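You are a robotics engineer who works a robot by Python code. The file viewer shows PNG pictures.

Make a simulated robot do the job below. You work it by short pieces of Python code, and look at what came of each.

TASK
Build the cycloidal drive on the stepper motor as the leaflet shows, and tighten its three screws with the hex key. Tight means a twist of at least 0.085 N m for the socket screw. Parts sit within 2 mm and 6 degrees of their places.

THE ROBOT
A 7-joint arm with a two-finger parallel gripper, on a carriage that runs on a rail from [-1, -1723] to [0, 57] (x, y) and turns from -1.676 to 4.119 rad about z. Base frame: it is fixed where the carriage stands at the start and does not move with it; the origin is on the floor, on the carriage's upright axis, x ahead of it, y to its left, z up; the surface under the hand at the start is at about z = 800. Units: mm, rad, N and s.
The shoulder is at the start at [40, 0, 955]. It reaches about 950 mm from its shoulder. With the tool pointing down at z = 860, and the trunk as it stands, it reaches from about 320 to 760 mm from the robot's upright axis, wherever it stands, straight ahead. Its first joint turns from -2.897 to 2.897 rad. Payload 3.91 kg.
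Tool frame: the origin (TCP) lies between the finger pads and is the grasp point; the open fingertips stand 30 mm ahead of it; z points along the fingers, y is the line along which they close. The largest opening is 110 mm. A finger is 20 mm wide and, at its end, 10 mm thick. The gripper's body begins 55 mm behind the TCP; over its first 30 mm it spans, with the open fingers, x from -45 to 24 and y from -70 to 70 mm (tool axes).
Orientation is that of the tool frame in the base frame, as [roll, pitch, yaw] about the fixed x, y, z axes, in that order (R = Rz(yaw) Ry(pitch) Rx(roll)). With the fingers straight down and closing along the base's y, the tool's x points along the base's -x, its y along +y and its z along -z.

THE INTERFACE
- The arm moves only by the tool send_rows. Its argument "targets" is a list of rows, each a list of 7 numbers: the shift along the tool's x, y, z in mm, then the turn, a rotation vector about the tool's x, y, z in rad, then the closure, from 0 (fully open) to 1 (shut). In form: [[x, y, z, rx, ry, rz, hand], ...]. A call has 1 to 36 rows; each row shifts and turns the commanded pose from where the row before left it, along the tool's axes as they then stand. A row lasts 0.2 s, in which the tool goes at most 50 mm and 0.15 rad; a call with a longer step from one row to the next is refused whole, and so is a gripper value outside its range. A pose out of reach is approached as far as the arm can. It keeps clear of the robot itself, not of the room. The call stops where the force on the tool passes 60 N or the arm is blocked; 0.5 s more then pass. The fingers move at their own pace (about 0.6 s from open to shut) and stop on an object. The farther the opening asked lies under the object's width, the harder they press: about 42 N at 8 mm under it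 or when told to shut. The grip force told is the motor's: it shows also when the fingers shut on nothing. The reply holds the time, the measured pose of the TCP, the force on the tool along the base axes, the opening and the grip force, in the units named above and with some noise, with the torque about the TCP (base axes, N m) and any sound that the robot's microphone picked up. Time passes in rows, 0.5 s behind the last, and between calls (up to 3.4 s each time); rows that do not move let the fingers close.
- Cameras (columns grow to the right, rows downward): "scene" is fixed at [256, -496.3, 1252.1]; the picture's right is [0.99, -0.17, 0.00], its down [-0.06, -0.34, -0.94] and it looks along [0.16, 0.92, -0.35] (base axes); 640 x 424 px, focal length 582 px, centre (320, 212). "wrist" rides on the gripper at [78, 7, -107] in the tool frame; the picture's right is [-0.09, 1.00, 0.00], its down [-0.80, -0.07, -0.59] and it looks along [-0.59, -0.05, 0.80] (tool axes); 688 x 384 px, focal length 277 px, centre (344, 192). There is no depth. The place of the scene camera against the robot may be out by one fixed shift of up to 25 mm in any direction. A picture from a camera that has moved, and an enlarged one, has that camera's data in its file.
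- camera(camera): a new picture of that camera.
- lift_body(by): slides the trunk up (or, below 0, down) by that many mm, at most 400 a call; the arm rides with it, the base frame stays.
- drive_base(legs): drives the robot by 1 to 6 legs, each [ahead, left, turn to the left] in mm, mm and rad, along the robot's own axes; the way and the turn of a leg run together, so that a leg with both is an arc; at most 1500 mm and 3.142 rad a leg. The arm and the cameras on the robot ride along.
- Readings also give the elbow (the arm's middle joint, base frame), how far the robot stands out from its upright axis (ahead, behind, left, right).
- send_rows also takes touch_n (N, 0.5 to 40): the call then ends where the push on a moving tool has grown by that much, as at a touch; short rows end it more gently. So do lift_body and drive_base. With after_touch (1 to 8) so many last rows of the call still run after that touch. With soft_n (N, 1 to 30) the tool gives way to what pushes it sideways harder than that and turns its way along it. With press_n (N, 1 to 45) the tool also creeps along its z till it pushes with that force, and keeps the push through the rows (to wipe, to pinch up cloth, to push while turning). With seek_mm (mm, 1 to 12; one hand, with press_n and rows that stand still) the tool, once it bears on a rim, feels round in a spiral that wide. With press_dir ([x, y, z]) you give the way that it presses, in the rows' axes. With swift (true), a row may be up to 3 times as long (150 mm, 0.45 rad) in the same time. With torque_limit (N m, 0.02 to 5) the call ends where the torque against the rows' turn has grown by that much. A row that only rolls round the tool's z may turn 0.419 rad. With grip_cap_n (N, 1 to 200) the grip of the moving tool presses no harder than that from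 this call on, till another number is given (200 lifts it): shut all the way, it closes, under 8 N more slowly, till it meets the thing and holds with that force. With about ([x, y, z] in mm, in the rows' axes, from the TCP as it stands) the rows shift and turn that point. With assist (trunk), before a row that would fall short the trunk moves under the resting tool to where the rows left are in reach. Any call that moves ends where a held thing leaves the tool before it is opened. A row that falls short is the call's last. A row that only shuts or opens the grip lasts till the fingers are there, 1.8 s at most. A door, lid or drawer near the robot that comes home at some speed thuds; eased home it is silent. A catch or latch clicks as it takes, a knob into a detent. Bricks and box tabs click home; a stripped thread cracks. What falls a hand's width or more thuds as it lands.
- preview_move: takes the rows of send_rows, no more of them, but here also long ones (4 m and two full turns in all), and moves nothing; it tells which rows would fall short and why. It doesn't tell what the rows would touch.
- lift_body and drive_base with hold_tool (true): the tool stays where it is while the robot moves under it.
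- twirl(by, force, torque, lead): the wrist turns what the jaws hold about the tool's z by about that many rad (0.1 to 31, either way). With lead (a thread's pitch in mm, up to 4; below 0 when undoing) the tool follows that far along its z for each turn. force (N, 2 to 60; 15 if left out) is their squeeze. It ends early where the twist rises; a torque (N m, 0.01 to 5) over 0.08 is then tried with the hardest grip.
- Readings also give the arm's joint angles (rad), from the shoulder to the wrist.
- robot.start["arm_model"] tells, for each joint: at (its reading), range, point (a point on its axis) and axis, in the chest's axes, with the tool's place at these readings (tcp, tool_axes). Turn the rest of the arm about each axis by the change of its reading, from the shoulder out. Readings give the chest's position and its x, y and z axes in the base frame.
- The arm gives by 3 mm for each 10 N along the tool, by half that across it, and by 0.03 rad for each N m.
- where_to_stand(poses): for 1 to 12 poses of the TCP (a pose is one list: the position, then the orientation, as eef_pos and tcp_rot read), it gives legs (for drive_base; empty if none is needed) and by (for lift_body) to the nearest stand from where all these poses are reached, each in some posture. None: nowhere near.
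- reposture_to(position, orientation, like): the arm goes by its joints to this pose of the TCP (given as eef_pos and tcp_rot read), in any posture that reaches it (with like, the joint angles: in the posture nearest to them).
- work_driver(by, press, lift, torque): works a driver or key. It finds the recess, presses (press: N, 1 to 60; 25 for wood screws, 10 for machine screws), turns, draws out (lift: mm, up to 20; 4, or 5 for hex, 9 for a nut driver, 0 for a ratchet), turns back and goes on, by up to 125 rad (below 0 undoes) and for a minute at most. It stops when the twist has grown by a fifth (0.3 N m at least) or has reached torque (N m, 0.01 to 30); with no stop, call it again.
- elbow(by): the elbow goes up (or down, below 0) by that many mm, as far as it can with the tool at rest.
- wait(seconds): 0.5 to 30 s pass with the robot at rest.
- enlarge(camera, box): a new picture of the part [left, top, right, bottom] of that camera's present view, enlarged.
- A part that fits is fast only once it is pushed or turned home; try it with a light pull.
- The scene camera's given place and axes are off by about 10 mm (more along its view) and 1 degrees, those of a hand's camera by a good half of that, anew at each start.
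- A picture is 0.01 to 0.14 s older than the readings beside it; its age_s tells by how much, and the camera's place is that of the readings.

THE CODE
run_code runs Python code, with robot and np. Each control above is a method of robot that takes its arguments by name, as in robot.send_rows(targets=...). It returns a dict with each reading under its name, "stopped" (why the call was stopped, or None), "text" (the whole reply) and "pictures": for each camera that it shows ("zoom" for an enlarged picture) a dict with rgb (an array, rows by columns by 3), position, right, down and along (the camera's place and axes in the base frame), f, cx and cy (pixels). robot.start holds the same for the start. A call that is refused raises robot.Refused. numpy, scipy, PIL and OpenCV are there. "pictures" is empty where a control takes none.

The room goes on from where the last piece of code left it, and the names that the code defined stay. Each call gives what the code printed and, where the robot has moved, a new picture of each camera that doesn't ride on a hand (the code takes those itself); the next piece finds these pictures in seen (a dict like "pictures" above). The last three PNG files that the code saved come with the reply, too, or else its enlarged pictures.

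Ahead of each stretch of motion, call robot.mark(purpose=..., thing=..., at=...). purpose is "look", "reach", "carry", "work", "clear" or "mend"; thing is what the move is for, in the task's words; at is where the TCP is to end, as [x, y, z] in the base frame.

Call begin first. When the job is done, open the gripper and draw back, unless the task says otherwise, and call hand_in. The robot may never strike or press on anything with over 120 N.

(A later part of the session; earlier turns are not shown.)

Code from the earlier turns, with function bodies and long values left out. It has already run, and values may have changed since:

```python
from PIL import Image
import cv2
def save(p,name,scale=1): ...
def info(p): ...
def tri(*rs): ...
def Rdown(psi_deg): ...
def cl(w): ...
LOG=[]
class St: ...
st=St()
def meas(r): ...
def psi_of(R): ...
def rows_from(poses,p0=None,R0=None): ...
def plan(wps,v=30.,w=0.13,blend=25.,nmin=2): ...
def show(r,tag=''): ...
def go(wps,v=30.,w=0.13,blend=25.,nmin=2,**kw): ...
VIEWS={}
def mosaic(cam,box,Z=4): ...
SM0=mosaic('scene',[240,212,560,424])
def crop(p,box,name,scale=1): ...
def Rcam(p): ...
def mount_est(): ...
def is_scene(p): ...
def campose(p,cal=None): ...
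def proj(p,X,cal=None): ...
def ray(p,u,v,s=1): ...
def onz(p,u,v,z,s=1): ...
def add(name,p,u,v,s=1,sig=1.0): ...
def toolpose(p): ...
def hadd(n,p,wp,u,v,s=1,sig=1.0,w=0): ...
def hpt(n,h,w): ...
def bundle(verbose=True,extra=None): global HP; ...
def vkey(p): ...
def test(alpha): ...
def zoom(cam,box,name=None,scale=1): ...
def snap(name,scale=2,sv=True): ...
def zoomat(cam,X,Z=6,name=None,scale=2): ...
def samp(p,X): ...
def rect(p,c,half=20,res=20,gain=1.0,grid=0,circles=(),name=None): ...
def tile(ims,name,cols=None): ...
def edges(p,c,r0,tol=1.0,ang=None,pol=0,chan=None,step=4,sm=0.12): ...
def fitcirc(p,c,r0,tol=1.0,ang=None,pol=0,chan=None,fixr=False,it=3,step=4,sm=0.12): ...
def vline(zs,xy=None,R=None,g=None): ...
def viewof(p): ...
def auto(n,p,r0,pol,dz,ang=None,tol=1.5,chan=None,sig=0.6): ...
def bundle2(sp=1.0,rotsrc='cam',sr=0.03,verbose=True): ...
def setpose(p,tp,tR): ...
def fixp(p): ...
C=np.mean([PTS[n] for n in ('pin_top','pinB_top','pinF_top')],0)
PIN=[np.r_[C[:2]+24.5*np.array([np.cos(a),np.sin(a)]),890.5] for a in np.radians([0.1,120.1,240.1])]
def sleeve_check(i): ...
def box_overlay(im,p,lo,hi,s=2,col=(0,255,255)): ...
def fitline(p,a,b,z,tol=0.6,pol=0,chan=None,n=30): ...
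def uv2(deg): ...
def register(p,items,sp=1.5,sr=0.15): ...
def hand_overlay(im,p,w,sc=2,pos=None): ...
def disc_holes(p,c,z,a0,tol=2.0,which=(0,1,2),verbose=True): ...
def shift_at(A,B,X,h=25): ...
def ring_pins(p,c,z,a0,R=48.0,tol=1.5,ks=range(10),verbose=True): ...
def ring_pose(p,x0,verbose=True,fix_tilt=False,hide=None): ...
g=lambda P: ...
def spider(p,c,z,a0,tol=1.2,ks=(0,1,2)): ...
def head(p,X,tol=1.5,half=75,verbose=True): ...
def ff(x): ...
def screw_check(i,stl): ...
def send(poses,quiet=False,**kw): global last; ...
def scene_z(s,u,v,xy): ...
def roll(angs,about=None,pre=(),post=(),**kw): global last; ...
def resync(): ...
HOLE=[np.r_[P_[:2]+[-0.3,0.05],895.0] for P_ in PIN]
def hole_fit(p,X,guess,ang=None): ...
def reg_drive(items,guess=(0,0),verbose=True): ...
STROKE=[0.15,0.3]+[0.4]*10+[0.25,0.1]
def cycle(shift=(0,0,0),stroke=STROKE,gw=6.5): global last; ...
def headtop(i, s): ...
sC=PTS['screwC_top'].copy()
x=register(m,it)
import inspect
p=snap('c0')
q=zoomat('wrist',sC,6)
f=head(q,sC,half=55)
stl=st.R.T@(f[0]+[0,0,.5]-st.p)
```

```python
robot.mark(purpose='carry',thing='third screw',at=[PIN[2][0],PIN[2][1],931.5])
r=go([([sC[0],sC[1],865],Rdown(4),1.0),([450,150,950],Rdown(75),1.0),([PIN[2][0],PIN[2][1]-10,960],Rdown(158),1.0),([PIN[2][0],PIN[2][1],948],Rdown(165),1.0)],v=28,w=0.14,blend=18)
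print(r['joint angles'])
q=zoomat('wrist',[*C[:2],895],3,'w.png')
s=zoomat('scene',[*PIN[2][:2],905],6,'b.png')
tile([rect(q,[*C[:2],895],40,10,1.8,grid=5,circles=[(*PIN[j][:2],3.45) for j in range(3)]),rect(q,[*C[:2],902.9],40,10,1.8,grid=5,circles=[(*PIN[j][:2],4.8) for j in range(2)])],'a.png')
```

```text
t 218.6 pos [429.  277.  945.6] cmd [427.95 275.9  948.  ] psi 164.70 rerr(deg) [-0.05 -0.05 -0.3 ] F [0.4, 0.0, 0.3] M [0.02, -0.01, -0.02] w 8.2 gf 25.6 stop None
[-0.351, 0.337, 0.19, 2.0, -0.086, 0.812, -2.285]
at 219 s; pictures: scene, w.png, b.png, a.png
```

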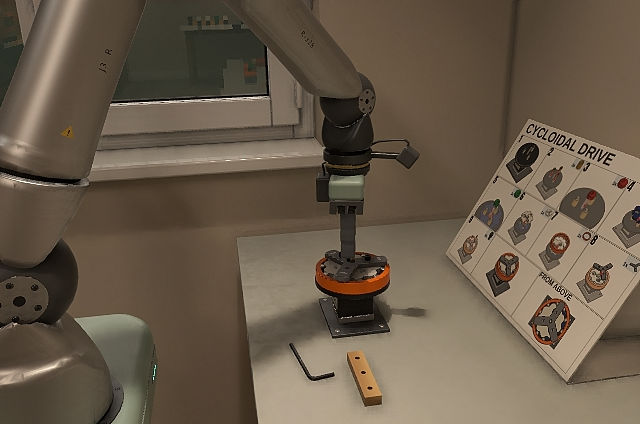

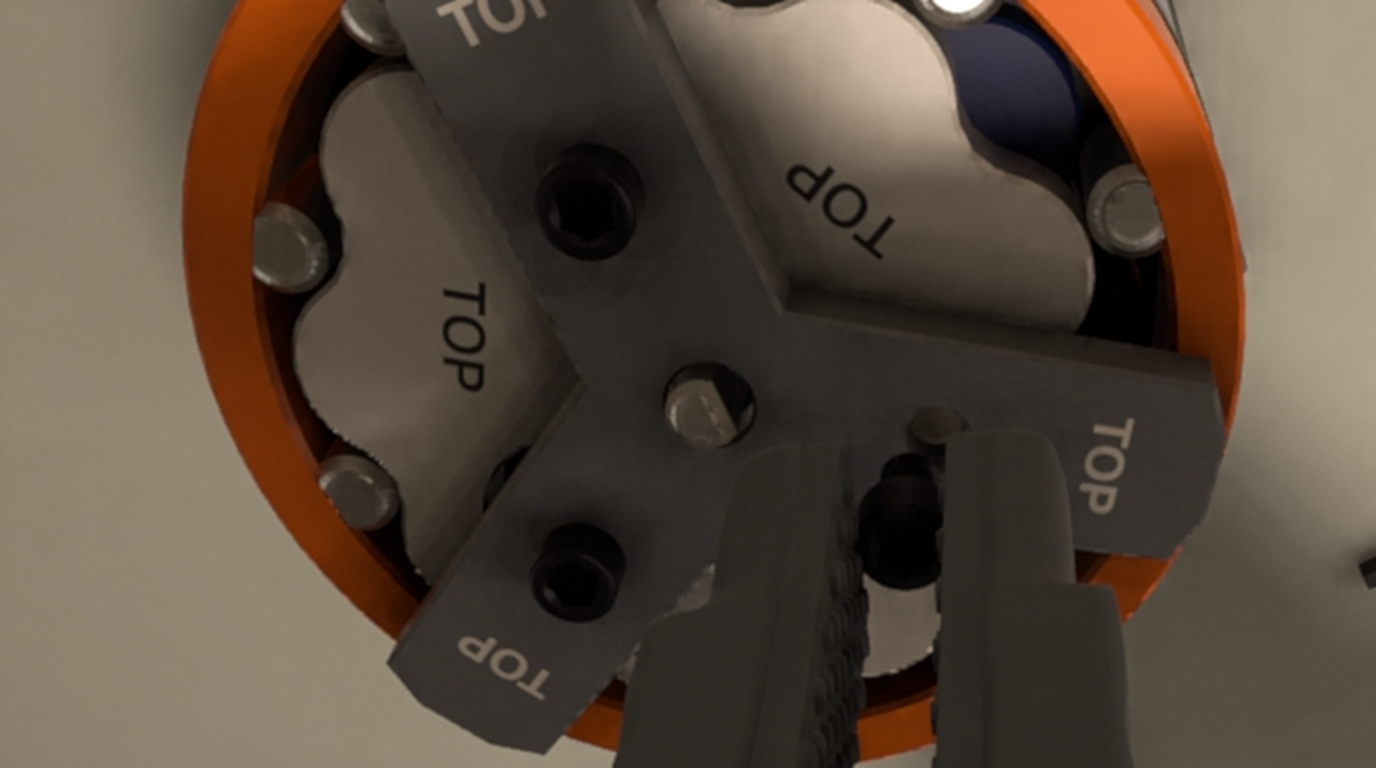

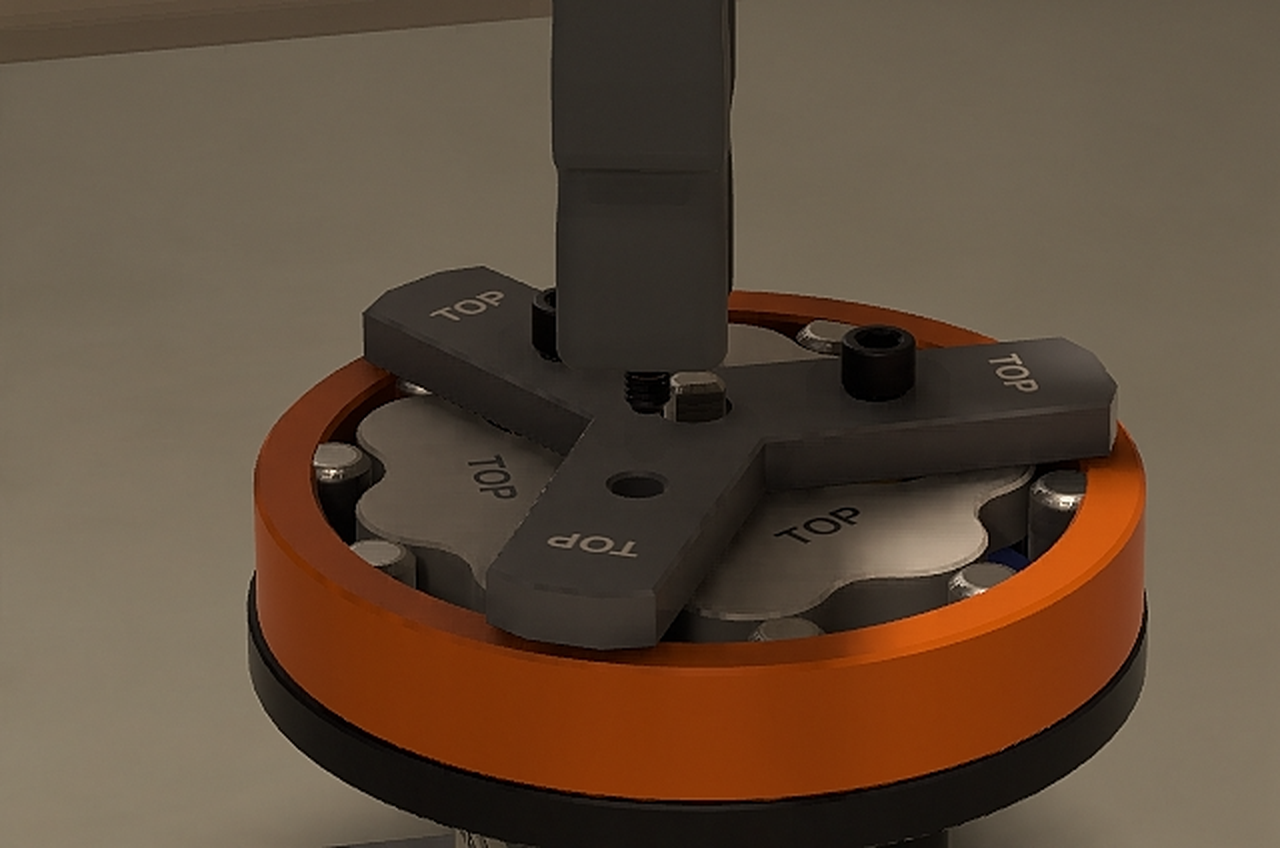

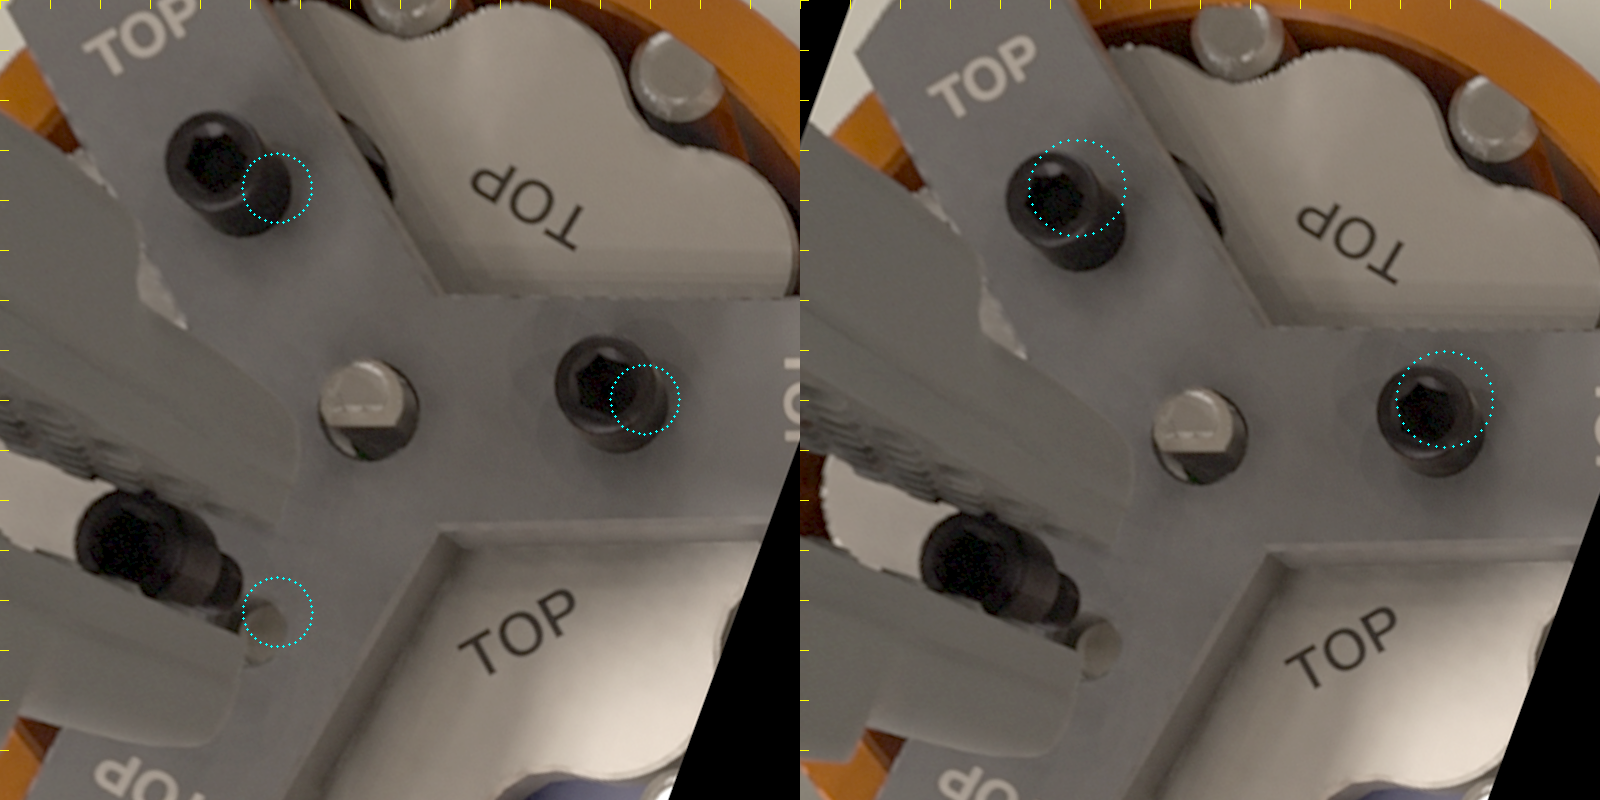

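```python
it=[]
q=zoomat('wrist',HOLE[2],6); h=hole_fit(q,HOLE[2],(-2.1,-2.0),(-80,75)); print(h[0]-HOLE[2],h[1:]); it.append((HOLE[2],h[0]))
ims=[rect(q,HOLE[2],9,24,1.8,grid=1,circles=[(*h[0][:2],3.45)])]
for i,g_ in ((0,(-1.9,-1.3)),(1,(-2.4,-1.0))):
    X=np.r_[PIN[i][:2],902.4]; q=zoomat('wrist',X,6); o,_=campose(q); a_=np.degrees(np.arctan2(*(X-o)[1::-1]))
    h=fitcirc(q,X+np.r_[g_,0],4.8,0.9,(a_-75,a_+75),1,fixr=True); print(i,h[0]-X,h[1:]); it.append((X,h[0]))
    ims.append(rect(q,X,9,24,1.8,grid=1,circles=[(*h[0][:2],4.8)]))
x=register(q,it)
tile(ims,'a.png')
s=zoomat('scene',[*PIN[2][:2],905],6)
im=np.ascontiguousarray(cv2.resize(s['rgb'],None,fx=2,fy=2,interpolation=cv2.INTER_CUBIC))
hand_overlay(im,s,8.2,pos=st.p+x[:3])
for z_ in (0,):
    for a in np.radians(np.arange(0,360,30)):
        u=proj(s,st.p+x[:3]+st.R@stl+[2.9*np.cos(a),2.9*np.sin(a),-15.7])*2; cv2.circle(im,(int(u[0]),int(u[1])),1,(255,255,0),-1)
        u=proj(s,HOLE[2]+[3.45*np.cos(a),3.45*np.sin(a),0])*2; cv2.circle(im,(int(u[0]),int(u[1])),1,(0,255,0),-1)
Image.fromarray(im[200:600,400:900]).resize((1250,1000)).save('b.png')
```

```text
[-2.49 -1.69  0.  ] (3.45, 0.01, 31)
0 [-2.27 -1.27  0.  ] (4.8, 0.061, 33)
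1 [-2.69 -0.85  0.  ] (4.8, 0.012, 31)
hand offset [ 1.7   1.96 -1.93] rot [-0.02  0.   -0.02] res [0.15 0.08 0.14]
at 219 s; pictures: a.png, b.png
```

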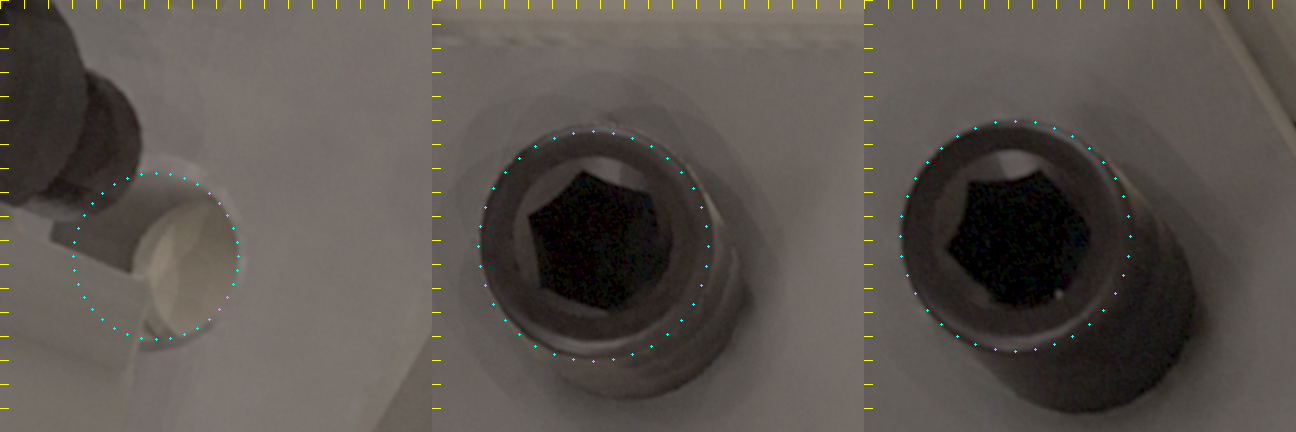

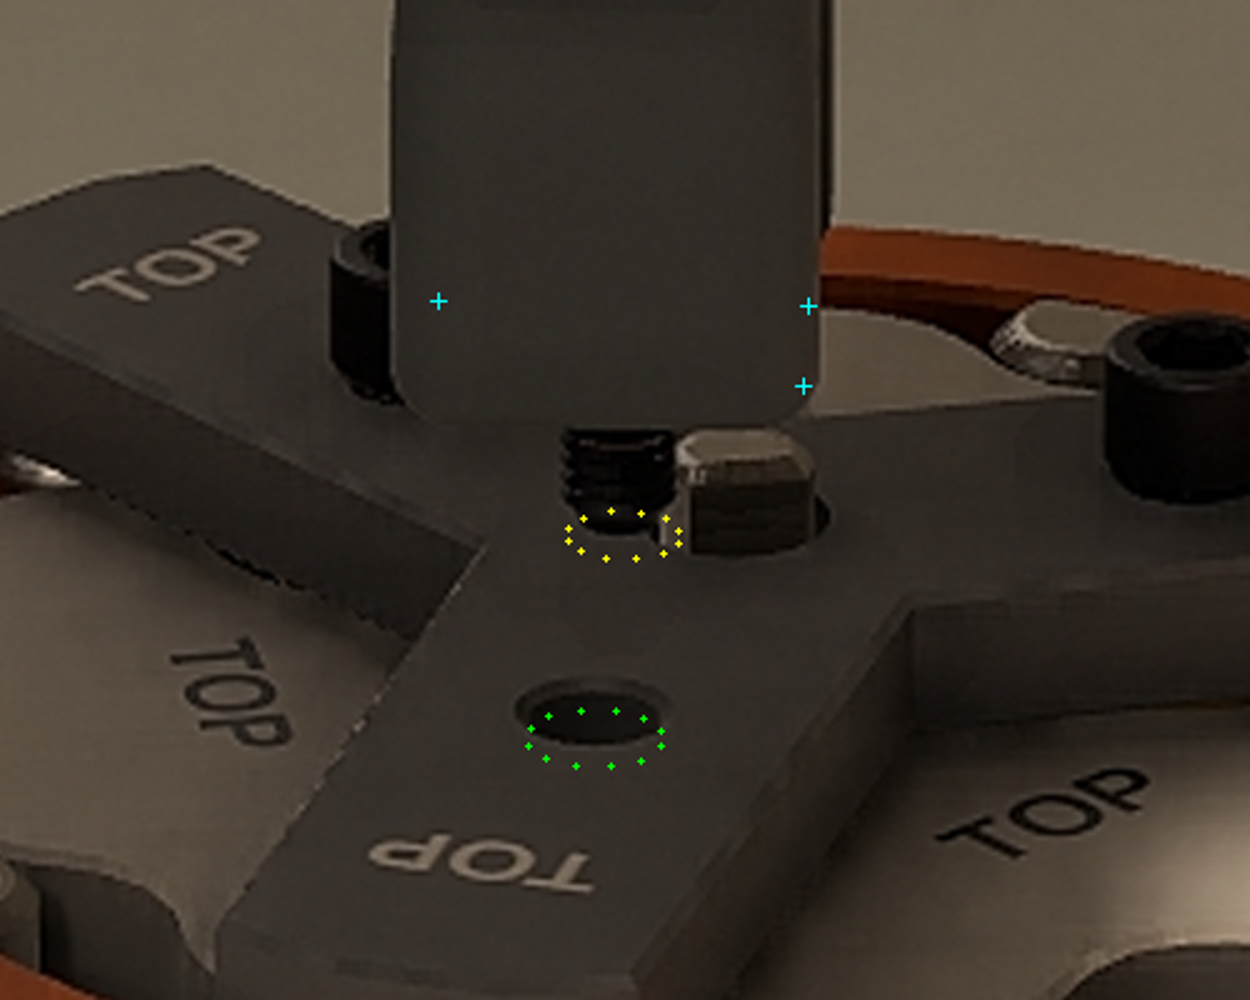

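```python
st.p=st.p+x[:3]
xy=HOLE[2][:2]*0.5+PIN[2][:2]*0.5-(st.R@stl)[:2]
print(st.p,xy)
r=send(vline([944.0,941.8,939.5,937.3,935.5,934,932.8,931.8,930.9,930.1,929.3,928.5],xy=xy),touch_n=4)
print(r['text'])
s=zoomat('scene',[*PIN[2][:2],905],6,'b.png')
q=zoomat('wrist',[*PIN[2][:2],900],6,'w.png')
```

```text
[429.65 277.85 946.07] [427.83 275.89]
 t 221.5 pos [426.5 274.9 932.8] cmd [427.83 275.89 932.8 ] psi 164.70 rerr(deg) [-0.05 -0.05 -0.3 ] F [-1.0, 1.2, 0.5] M [0.03, -0.02, 0.0] w 8.2 gf 25.5 stop stopped in row 12: the force on the tool changed by as much as was asked; the commanded pose now lies on the row's line, as far along as the tool got
time: 221.5
eef_pos: [426.5, 274.9, 932.8]
tcp_rot: [3.141, -0.001, -0.267]
ft_force: [-1.0, 1.2, 0.5]
moment: [0.03, -0.02, 0.0]
width: 8.2
grasp_force: 25.5
joint angles: [-0.351, 0.358, 0.188, 2.019, -0.094, 0.773, -2.279]
elbow: [195.4, 120.8, 1370.6]
joints allow a turn about the tool's z of: [6.283, -1.571]
trunk travel left (down, up): [-471.0, 119.0]
robot x, y, heading: [2.1, 57.4, 0.002]
stands out: [528.0, 209.0, 278.0, 1991.0]
chest position: [-0.1, 57.1, 1025.9]
chest axes: [[1.0, 0.0, 0.0], [0.0, 1.0, 0.0], [0.0, 0.0, 1.0]]
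stops so far: 1, the hardest at 67 N
stopped in row 12: the force on the tool changed by as much as was asked; the commanded pose now lies on the row's line, as far along as the tool got
at 222 s; pictures: scene, b.png, w.png
```

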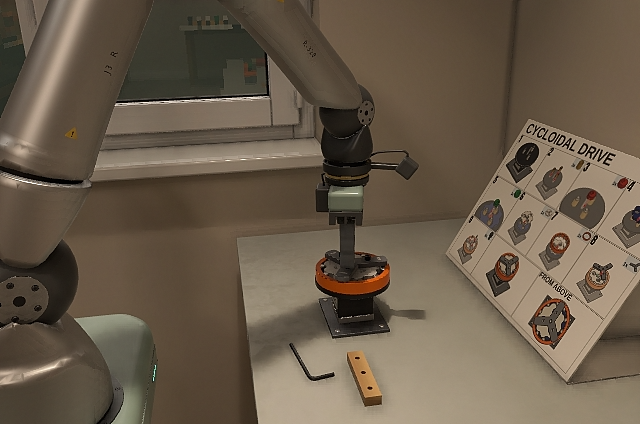

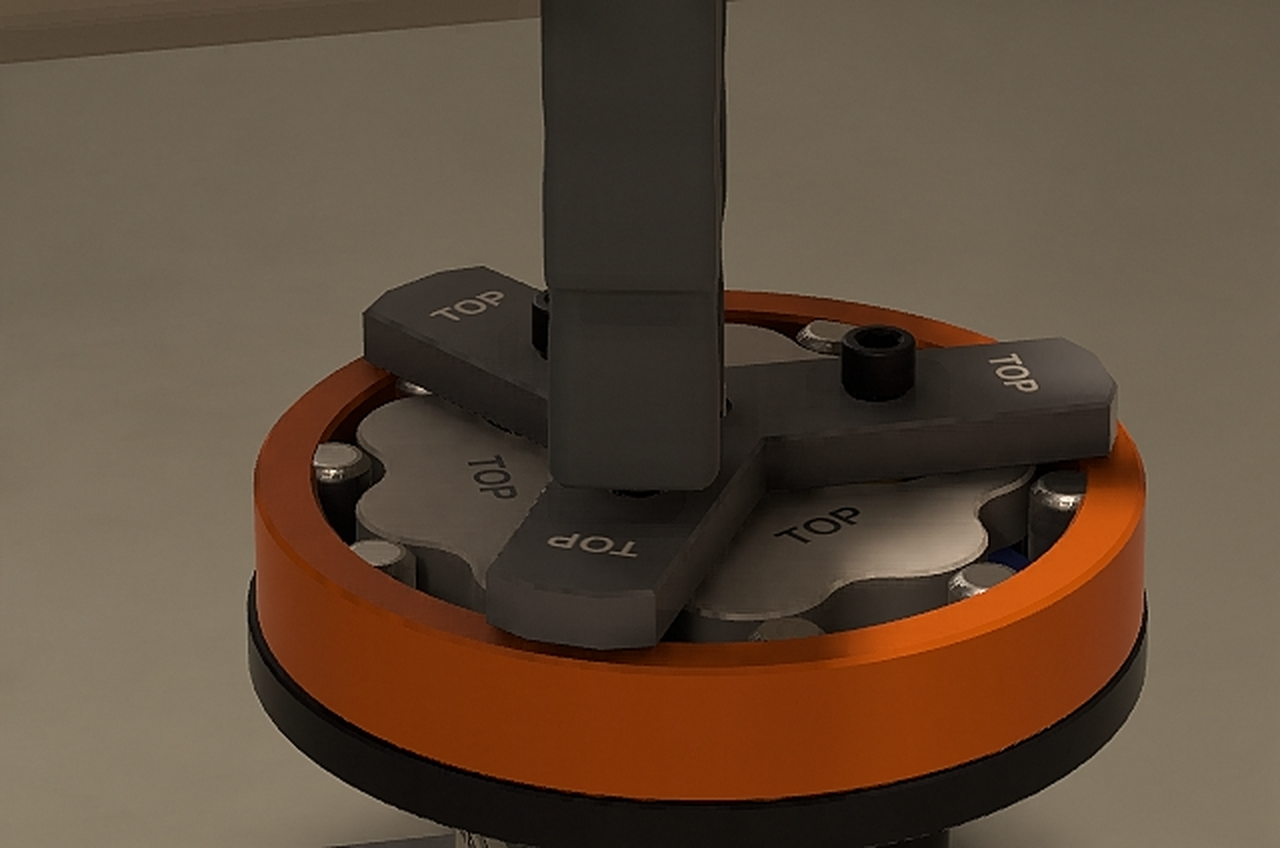

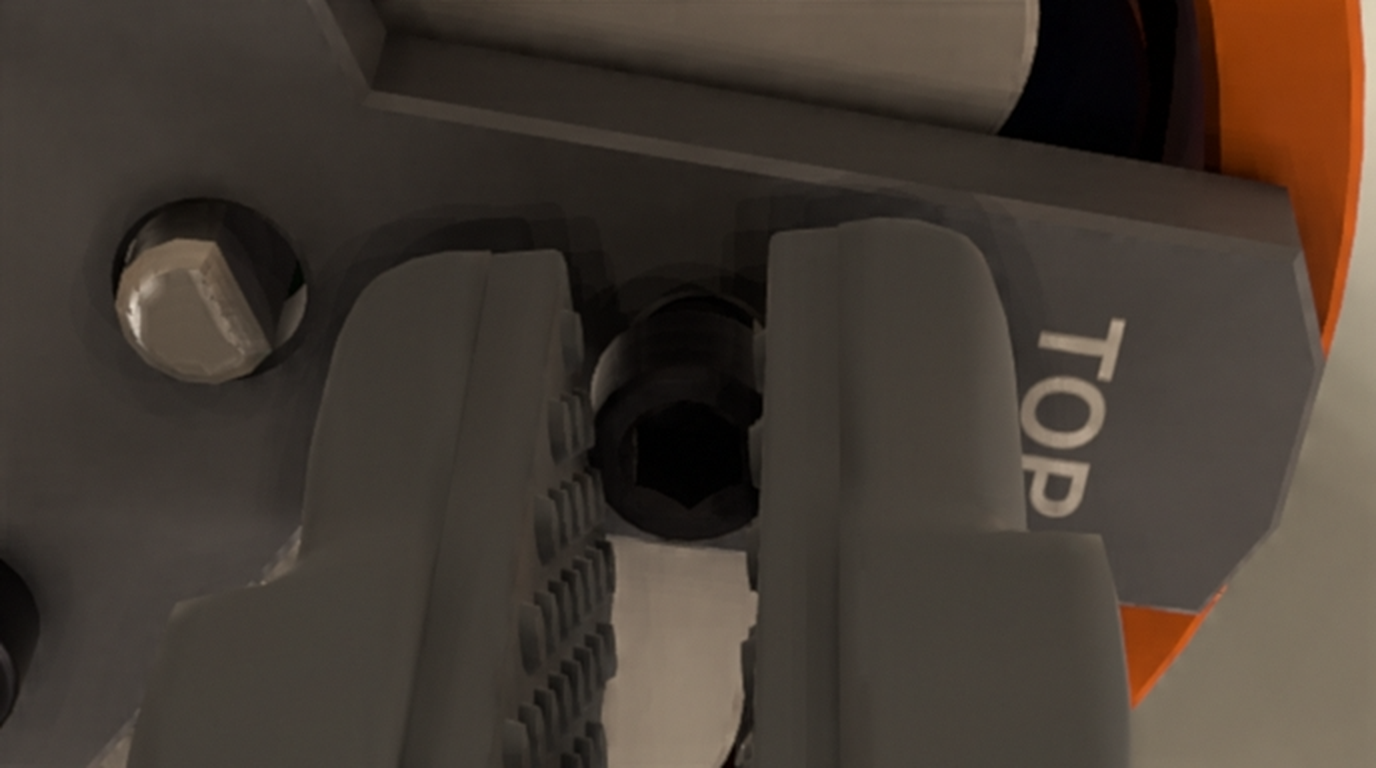

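```python
x=reg_drive({0:902.9,1:902.9})
s=zoomat('scene',[*PIN[2][:2],905],6)
im=np.ascontiguousarray(cv2.resize(s['rgb'],None,fx=2,fy=2,interpolation=cv2.INTER_CUBIC))
hand_overlay(im,s,8.2,pos=st.p)
Image.fromarray(im[200:600,400:900]).resize((1250,1000)).save('b.png')
q=zoomat('wrist',[*PIN[2][:2],900],6)
f=head(q,st.p+st.R@stl,half=55); print(f[0]-(st.p+st.R@stl))
r=robot.wait(seconds=0.5) if False else None
for L in LOG[-40:]:
    if L['stopped']: print(L['time'],L['eef_pos'],L['ft_force'],L['stopped'][:40])
```

```text
0 902.9 [-0.79  0.25  0.  ] (4.8, 0.06, 29)
1 902.9 [-1.14  0.7   0.  ] (4.8, 0.011, 30)
hand offset [ 0.46  0.13 -1.28] rot [-0.02 -0.02  0.05] res [0.09 0.1 ]
head (array([427.83, 276.28, 907.2 ]), 4.8, 0.088, 18)
[ 0.03  0.36 -0.5 ]
125.7 [464.9, 294.4, 933.4] [0.3, 0.1, 0.9] stopped in row 10: the force on the tool
182.4 [428.6, 318.7, 932.3] [0.0, 2.7, 0.9] stopped in row 10: the force on the tool
221.5 [426.5, 274.9, 932.8] [-1.0, 1.2, 0.5] stopped in row 12: the force on the tool
at 222 s; pictures: b.png
```

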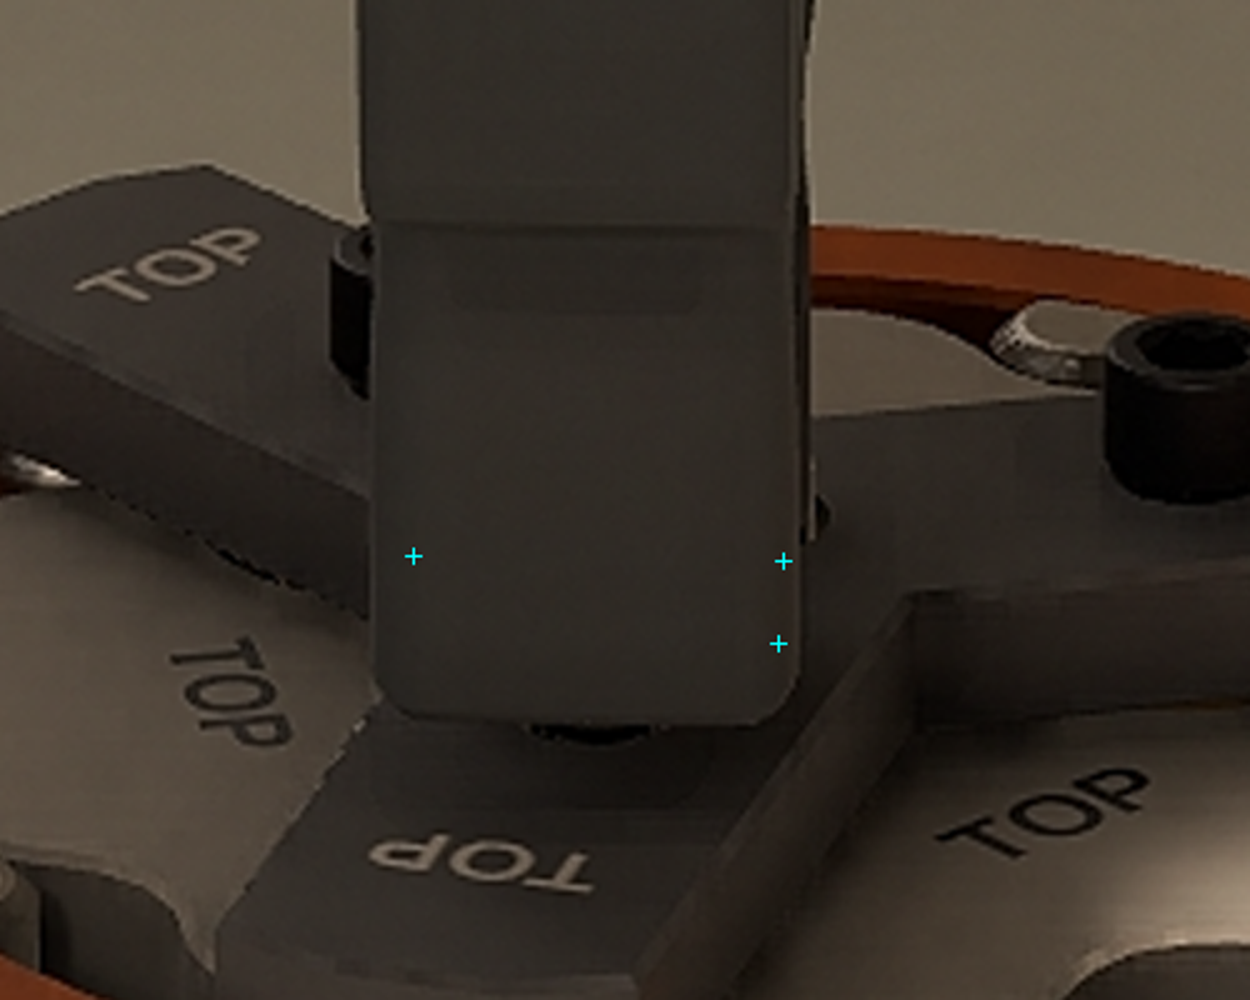

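```python
st.p=st.p+[0.2,0,-1.9]
robot.mark(purpose='work',thing='third screw',at=[float(v) for v in st.p])
r=roll(STROKE,pre=[[0,0,0.7,0,0,0,1.0]])
print(r['joint angles'])
s=zoomat('scene',[*PIN[2][:2],905],6,'b.png')
q=zoomat('wrist',[*PIN[2][:2],900],6,'w.png')
f=head(q,np.r_[PIN[2][:2],905.0],half=55); print(f[0]-PIN[2])
```

```text
t 224.9 pos [427.6 274.5 931. ] cmd [428.03 275.89 930.2 ] psi -110.73 rerr(deg) [-0.   -0.34 -0.71] F [2.5, -0.5, -0.1] M [-0.04, -0.03, 0.0] w 8.2 gf 25.3 stop None
[-1.204, 0.483, -0.845, 2.023, 0.48, 0.838, 2.019]
head (array([428.18, 277.36, 904.5 ]), 4.8, 0.083, 14)
[ 0.23  1.46 14.  ]
at 225 s; pictures: scene, b.png, w.png
```

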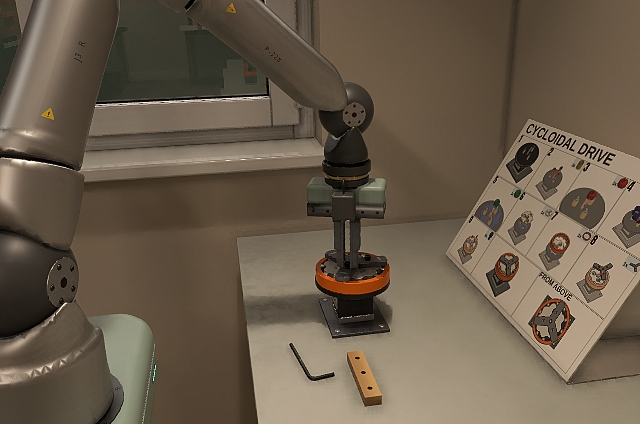

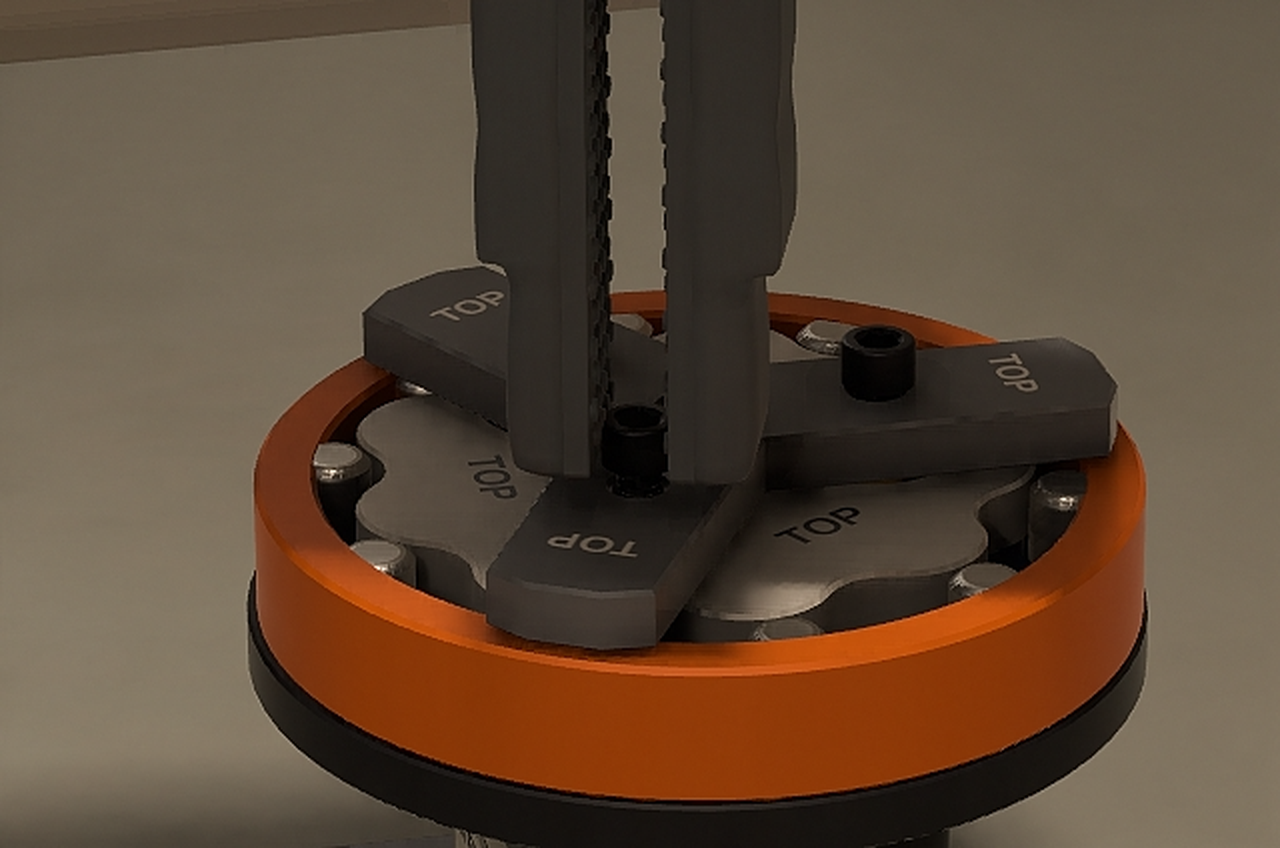

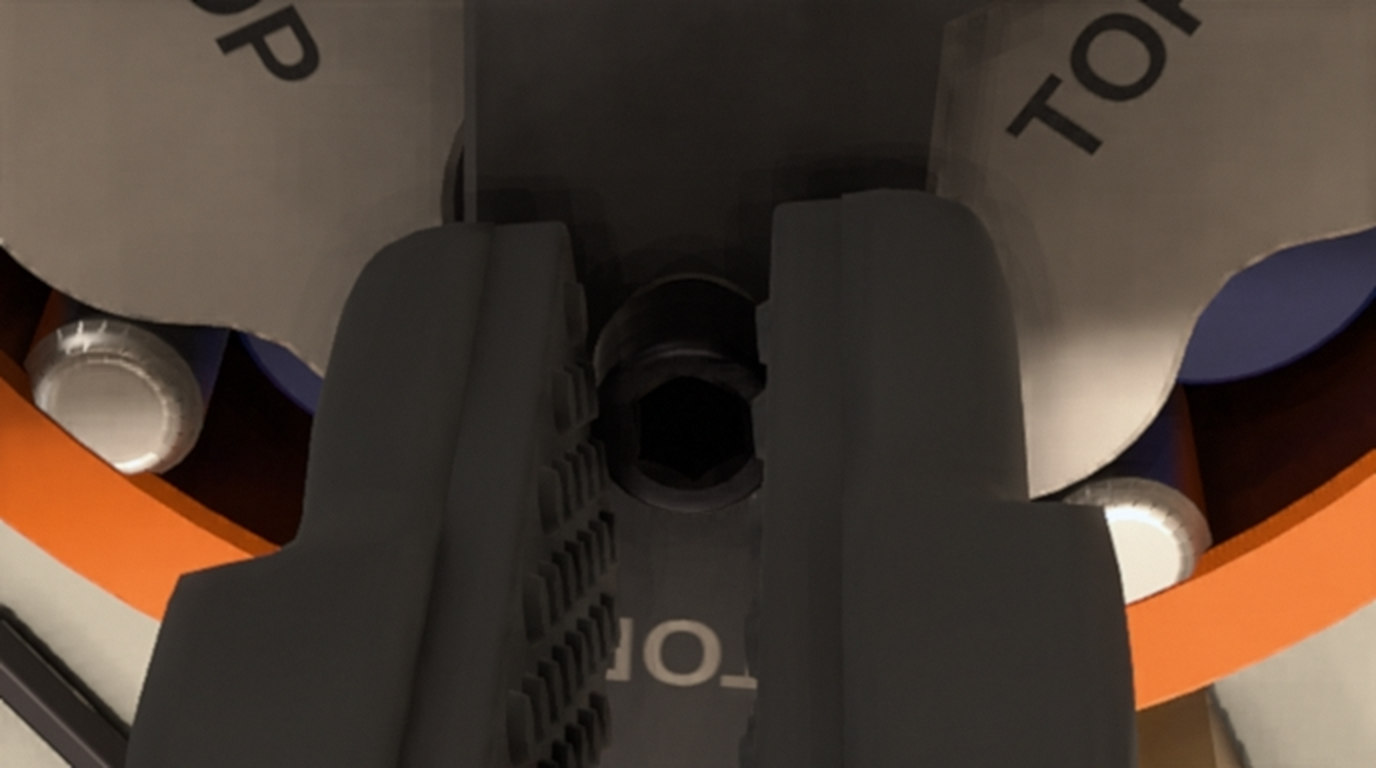

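```python
print('top',headtop(2,s))
r=cycle((0.15,0.1,0.8))
s=zoomat('scene',[*PIN[2][:2],905],6,'b.png'); print('top',headtop(2,s),headtop(0,s))
```

```text
top 901.2
 t 231.9 pos [427.7 274.5 931.5] cmd [428.18 275.99 931.  ] psi -110.73 rerr(deg) [-0.09 -0.25 -0.71] F [3.1, 0.7, -0.5] M [0.01, -0.04, -0.04] w 8.3 gf 27.0 stop None
[-1.196, 0.48, -0.836, 2.021, 0.473, 0.84, 2.025]
top 900.55 906.4
at 232 s; pictures: scene, b.png
```

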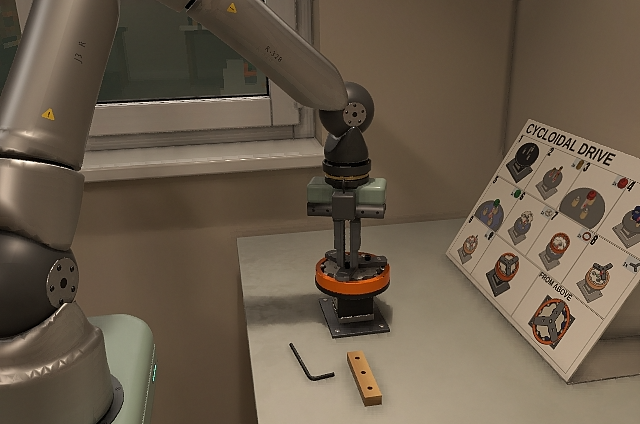

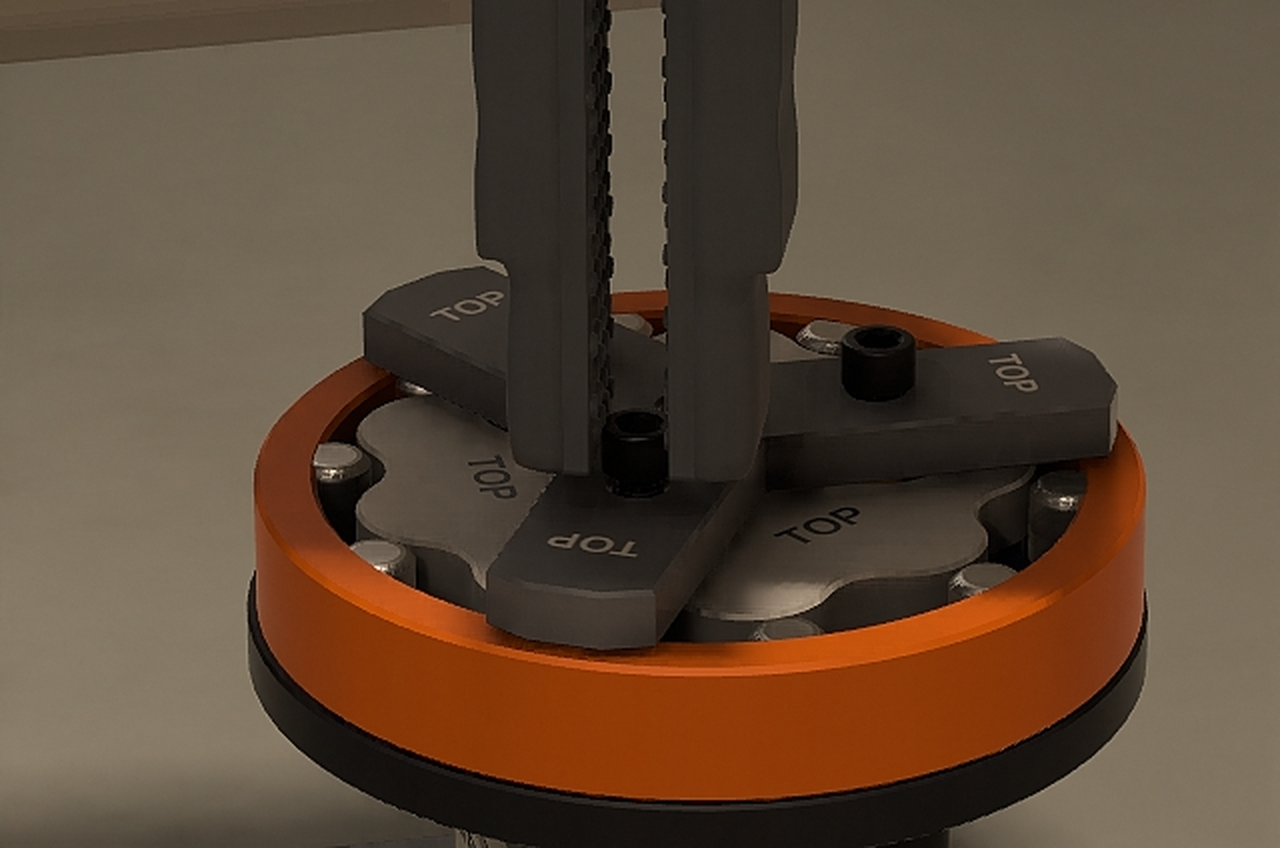

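```python
r=cycle((0.15,0.0,0.0))
r=cycle((0,0.0,0.0))
s=zoomat('scene',[*PIN[2][:2],905],6,'b.png'); print('top',headtop(2,s),headtop(0,s))
```

```text
t 239.6 pos [427.5 274.3 931.1] cmd [428.33 275.99 931.  ] psi -110.04 rerr(deg) [-0.21 -0.08 -0.02] F [0.0, 0.0, -1.5] M [-0.03, -0.01, -0.04] w 7.8 gf 29.6 stop None
[-1.199, 0.482, -0.84, 2.023, 0.475, 0.84, 2.011]
 t 247.1 pos [426.8 274.9 933.9] cmd [428.33 275.99 931.  ] psi -104.37 rerr(deg) [0.28 0.13 5.65] F [-0.3, -0.8, -0.2] M [0.0, 0.0, -0.02] w 6.4 gf 0.1 stop stopped in row 31: the held thing left the tool; the commanded pose is now the measured one
[-1.171, 0.463, -0.805, 2.019, 0.452, 0.843, 1.93]
top 903.05 906.4
at 247 s; pictures: scene, b.png
```

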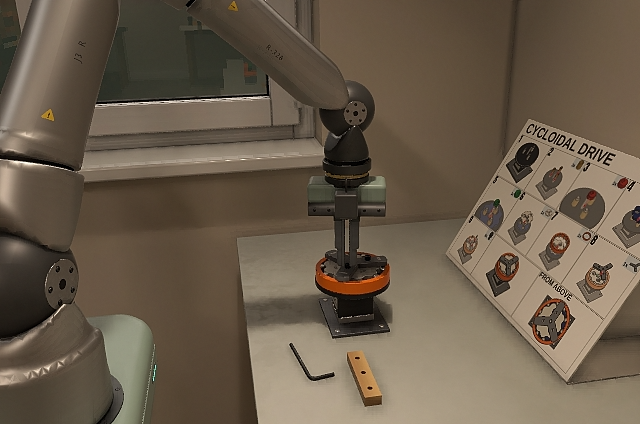

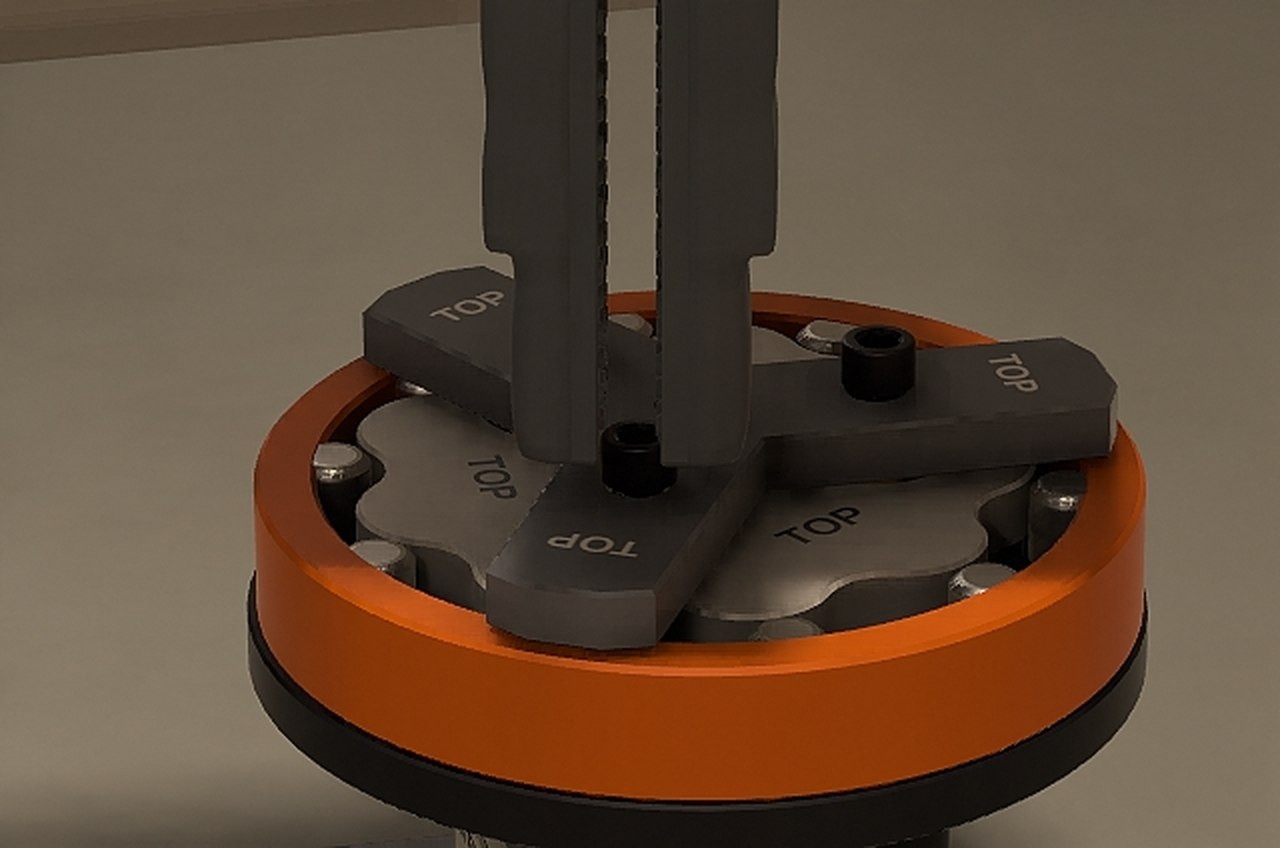

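```python
resync(); st.g=cl(6.5); print(st.p,psi_of(st.R))
p=snap('v21')
for k in VIEWS: print(k,list(VIEWS[k].keys()),np.round(VIEWS[k]['cmd'][0]) if 'cmd' in VIEWS[k] else None)
ims=[]
for k in ('v19','v12','v1'):
    ims.append(rect(VIEWS[k]['m'],[360,190,802.5],60,6,1.6,grid=10))
ims.append(rect(SM0,[360,190,802.5],60,6,1.6,grid=10))
tile(ims,'a.png',cols=2)
s=zoomat('scene',[355,190,802.5],6,'b.png')
```

```text
[426.65 274.98 934.26] -104.37743654891018
v0 ['full', 'r', 'cmd', 'm'] [ 474.  -54. 1140.]
v1 ['full', 'r', 'cmd', 'm'] [ 420.  130. 1050.]
v2 ['full', 'r', 'cmd', 'm'] [338. 255. 935.]
v3 ['full', 'r', 'cmd', 'm'] [316. 296. 837.]
v4 ['full', 'r', 'cmd', 'm'] [306. 389. 866.]
v5 ['full', 'r', 'cmd', 'm'] [306. 390. 837.]
v6 ['full', 'r', 'cmd'] [306. 390. 837.]
v7 ['full', 'r', 'cmd', 'm'] [428. 319. 942.]
v8 ['full', 'r', 'cmd', 'm'] [428. 319. 907.]
v9 ['full', 'r', 'cmd'] [537. 340. 868.]
v10 ['full', 'r', 'cmd', 'm'] [571. 269. 868.]
v11 ['full', 'r', 'cmd', 'm'] [465. 297. 942.]
v12 ['full', 'r', 'cmd', 'm'] [359. 324. 858.]
v13 ['full', 'r', 'cmd'] [513. 434. 868.]
v14 ['full', 'r', 'cmd', 'm'] [474. 207. 897.]
v15 ['full', 'r', 'cmd'] [526. 573. 866.]
v16 ['full', 'r', 'cmd', 'm'] [329. 510. 868.]
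v17 ['full', 'r', 'cmd'] [614. 106. 860.]
v18 ['full', 'r', 'cmd'] [511. 207. 864.]
v19 ['full', 'r', 'cmd', 'm'] [323. 263. 862.]
v20 ['full', 'r', 'cmd', 'm'] [460.  62. 863.]
c0 ['full', 'r', 'cmd'] [460.  62. 863.]
v21 ['full', 'r', 'cmd'] [427. 275. 934.]
at 247 s; pictures: w.png, a.png, b.png
```

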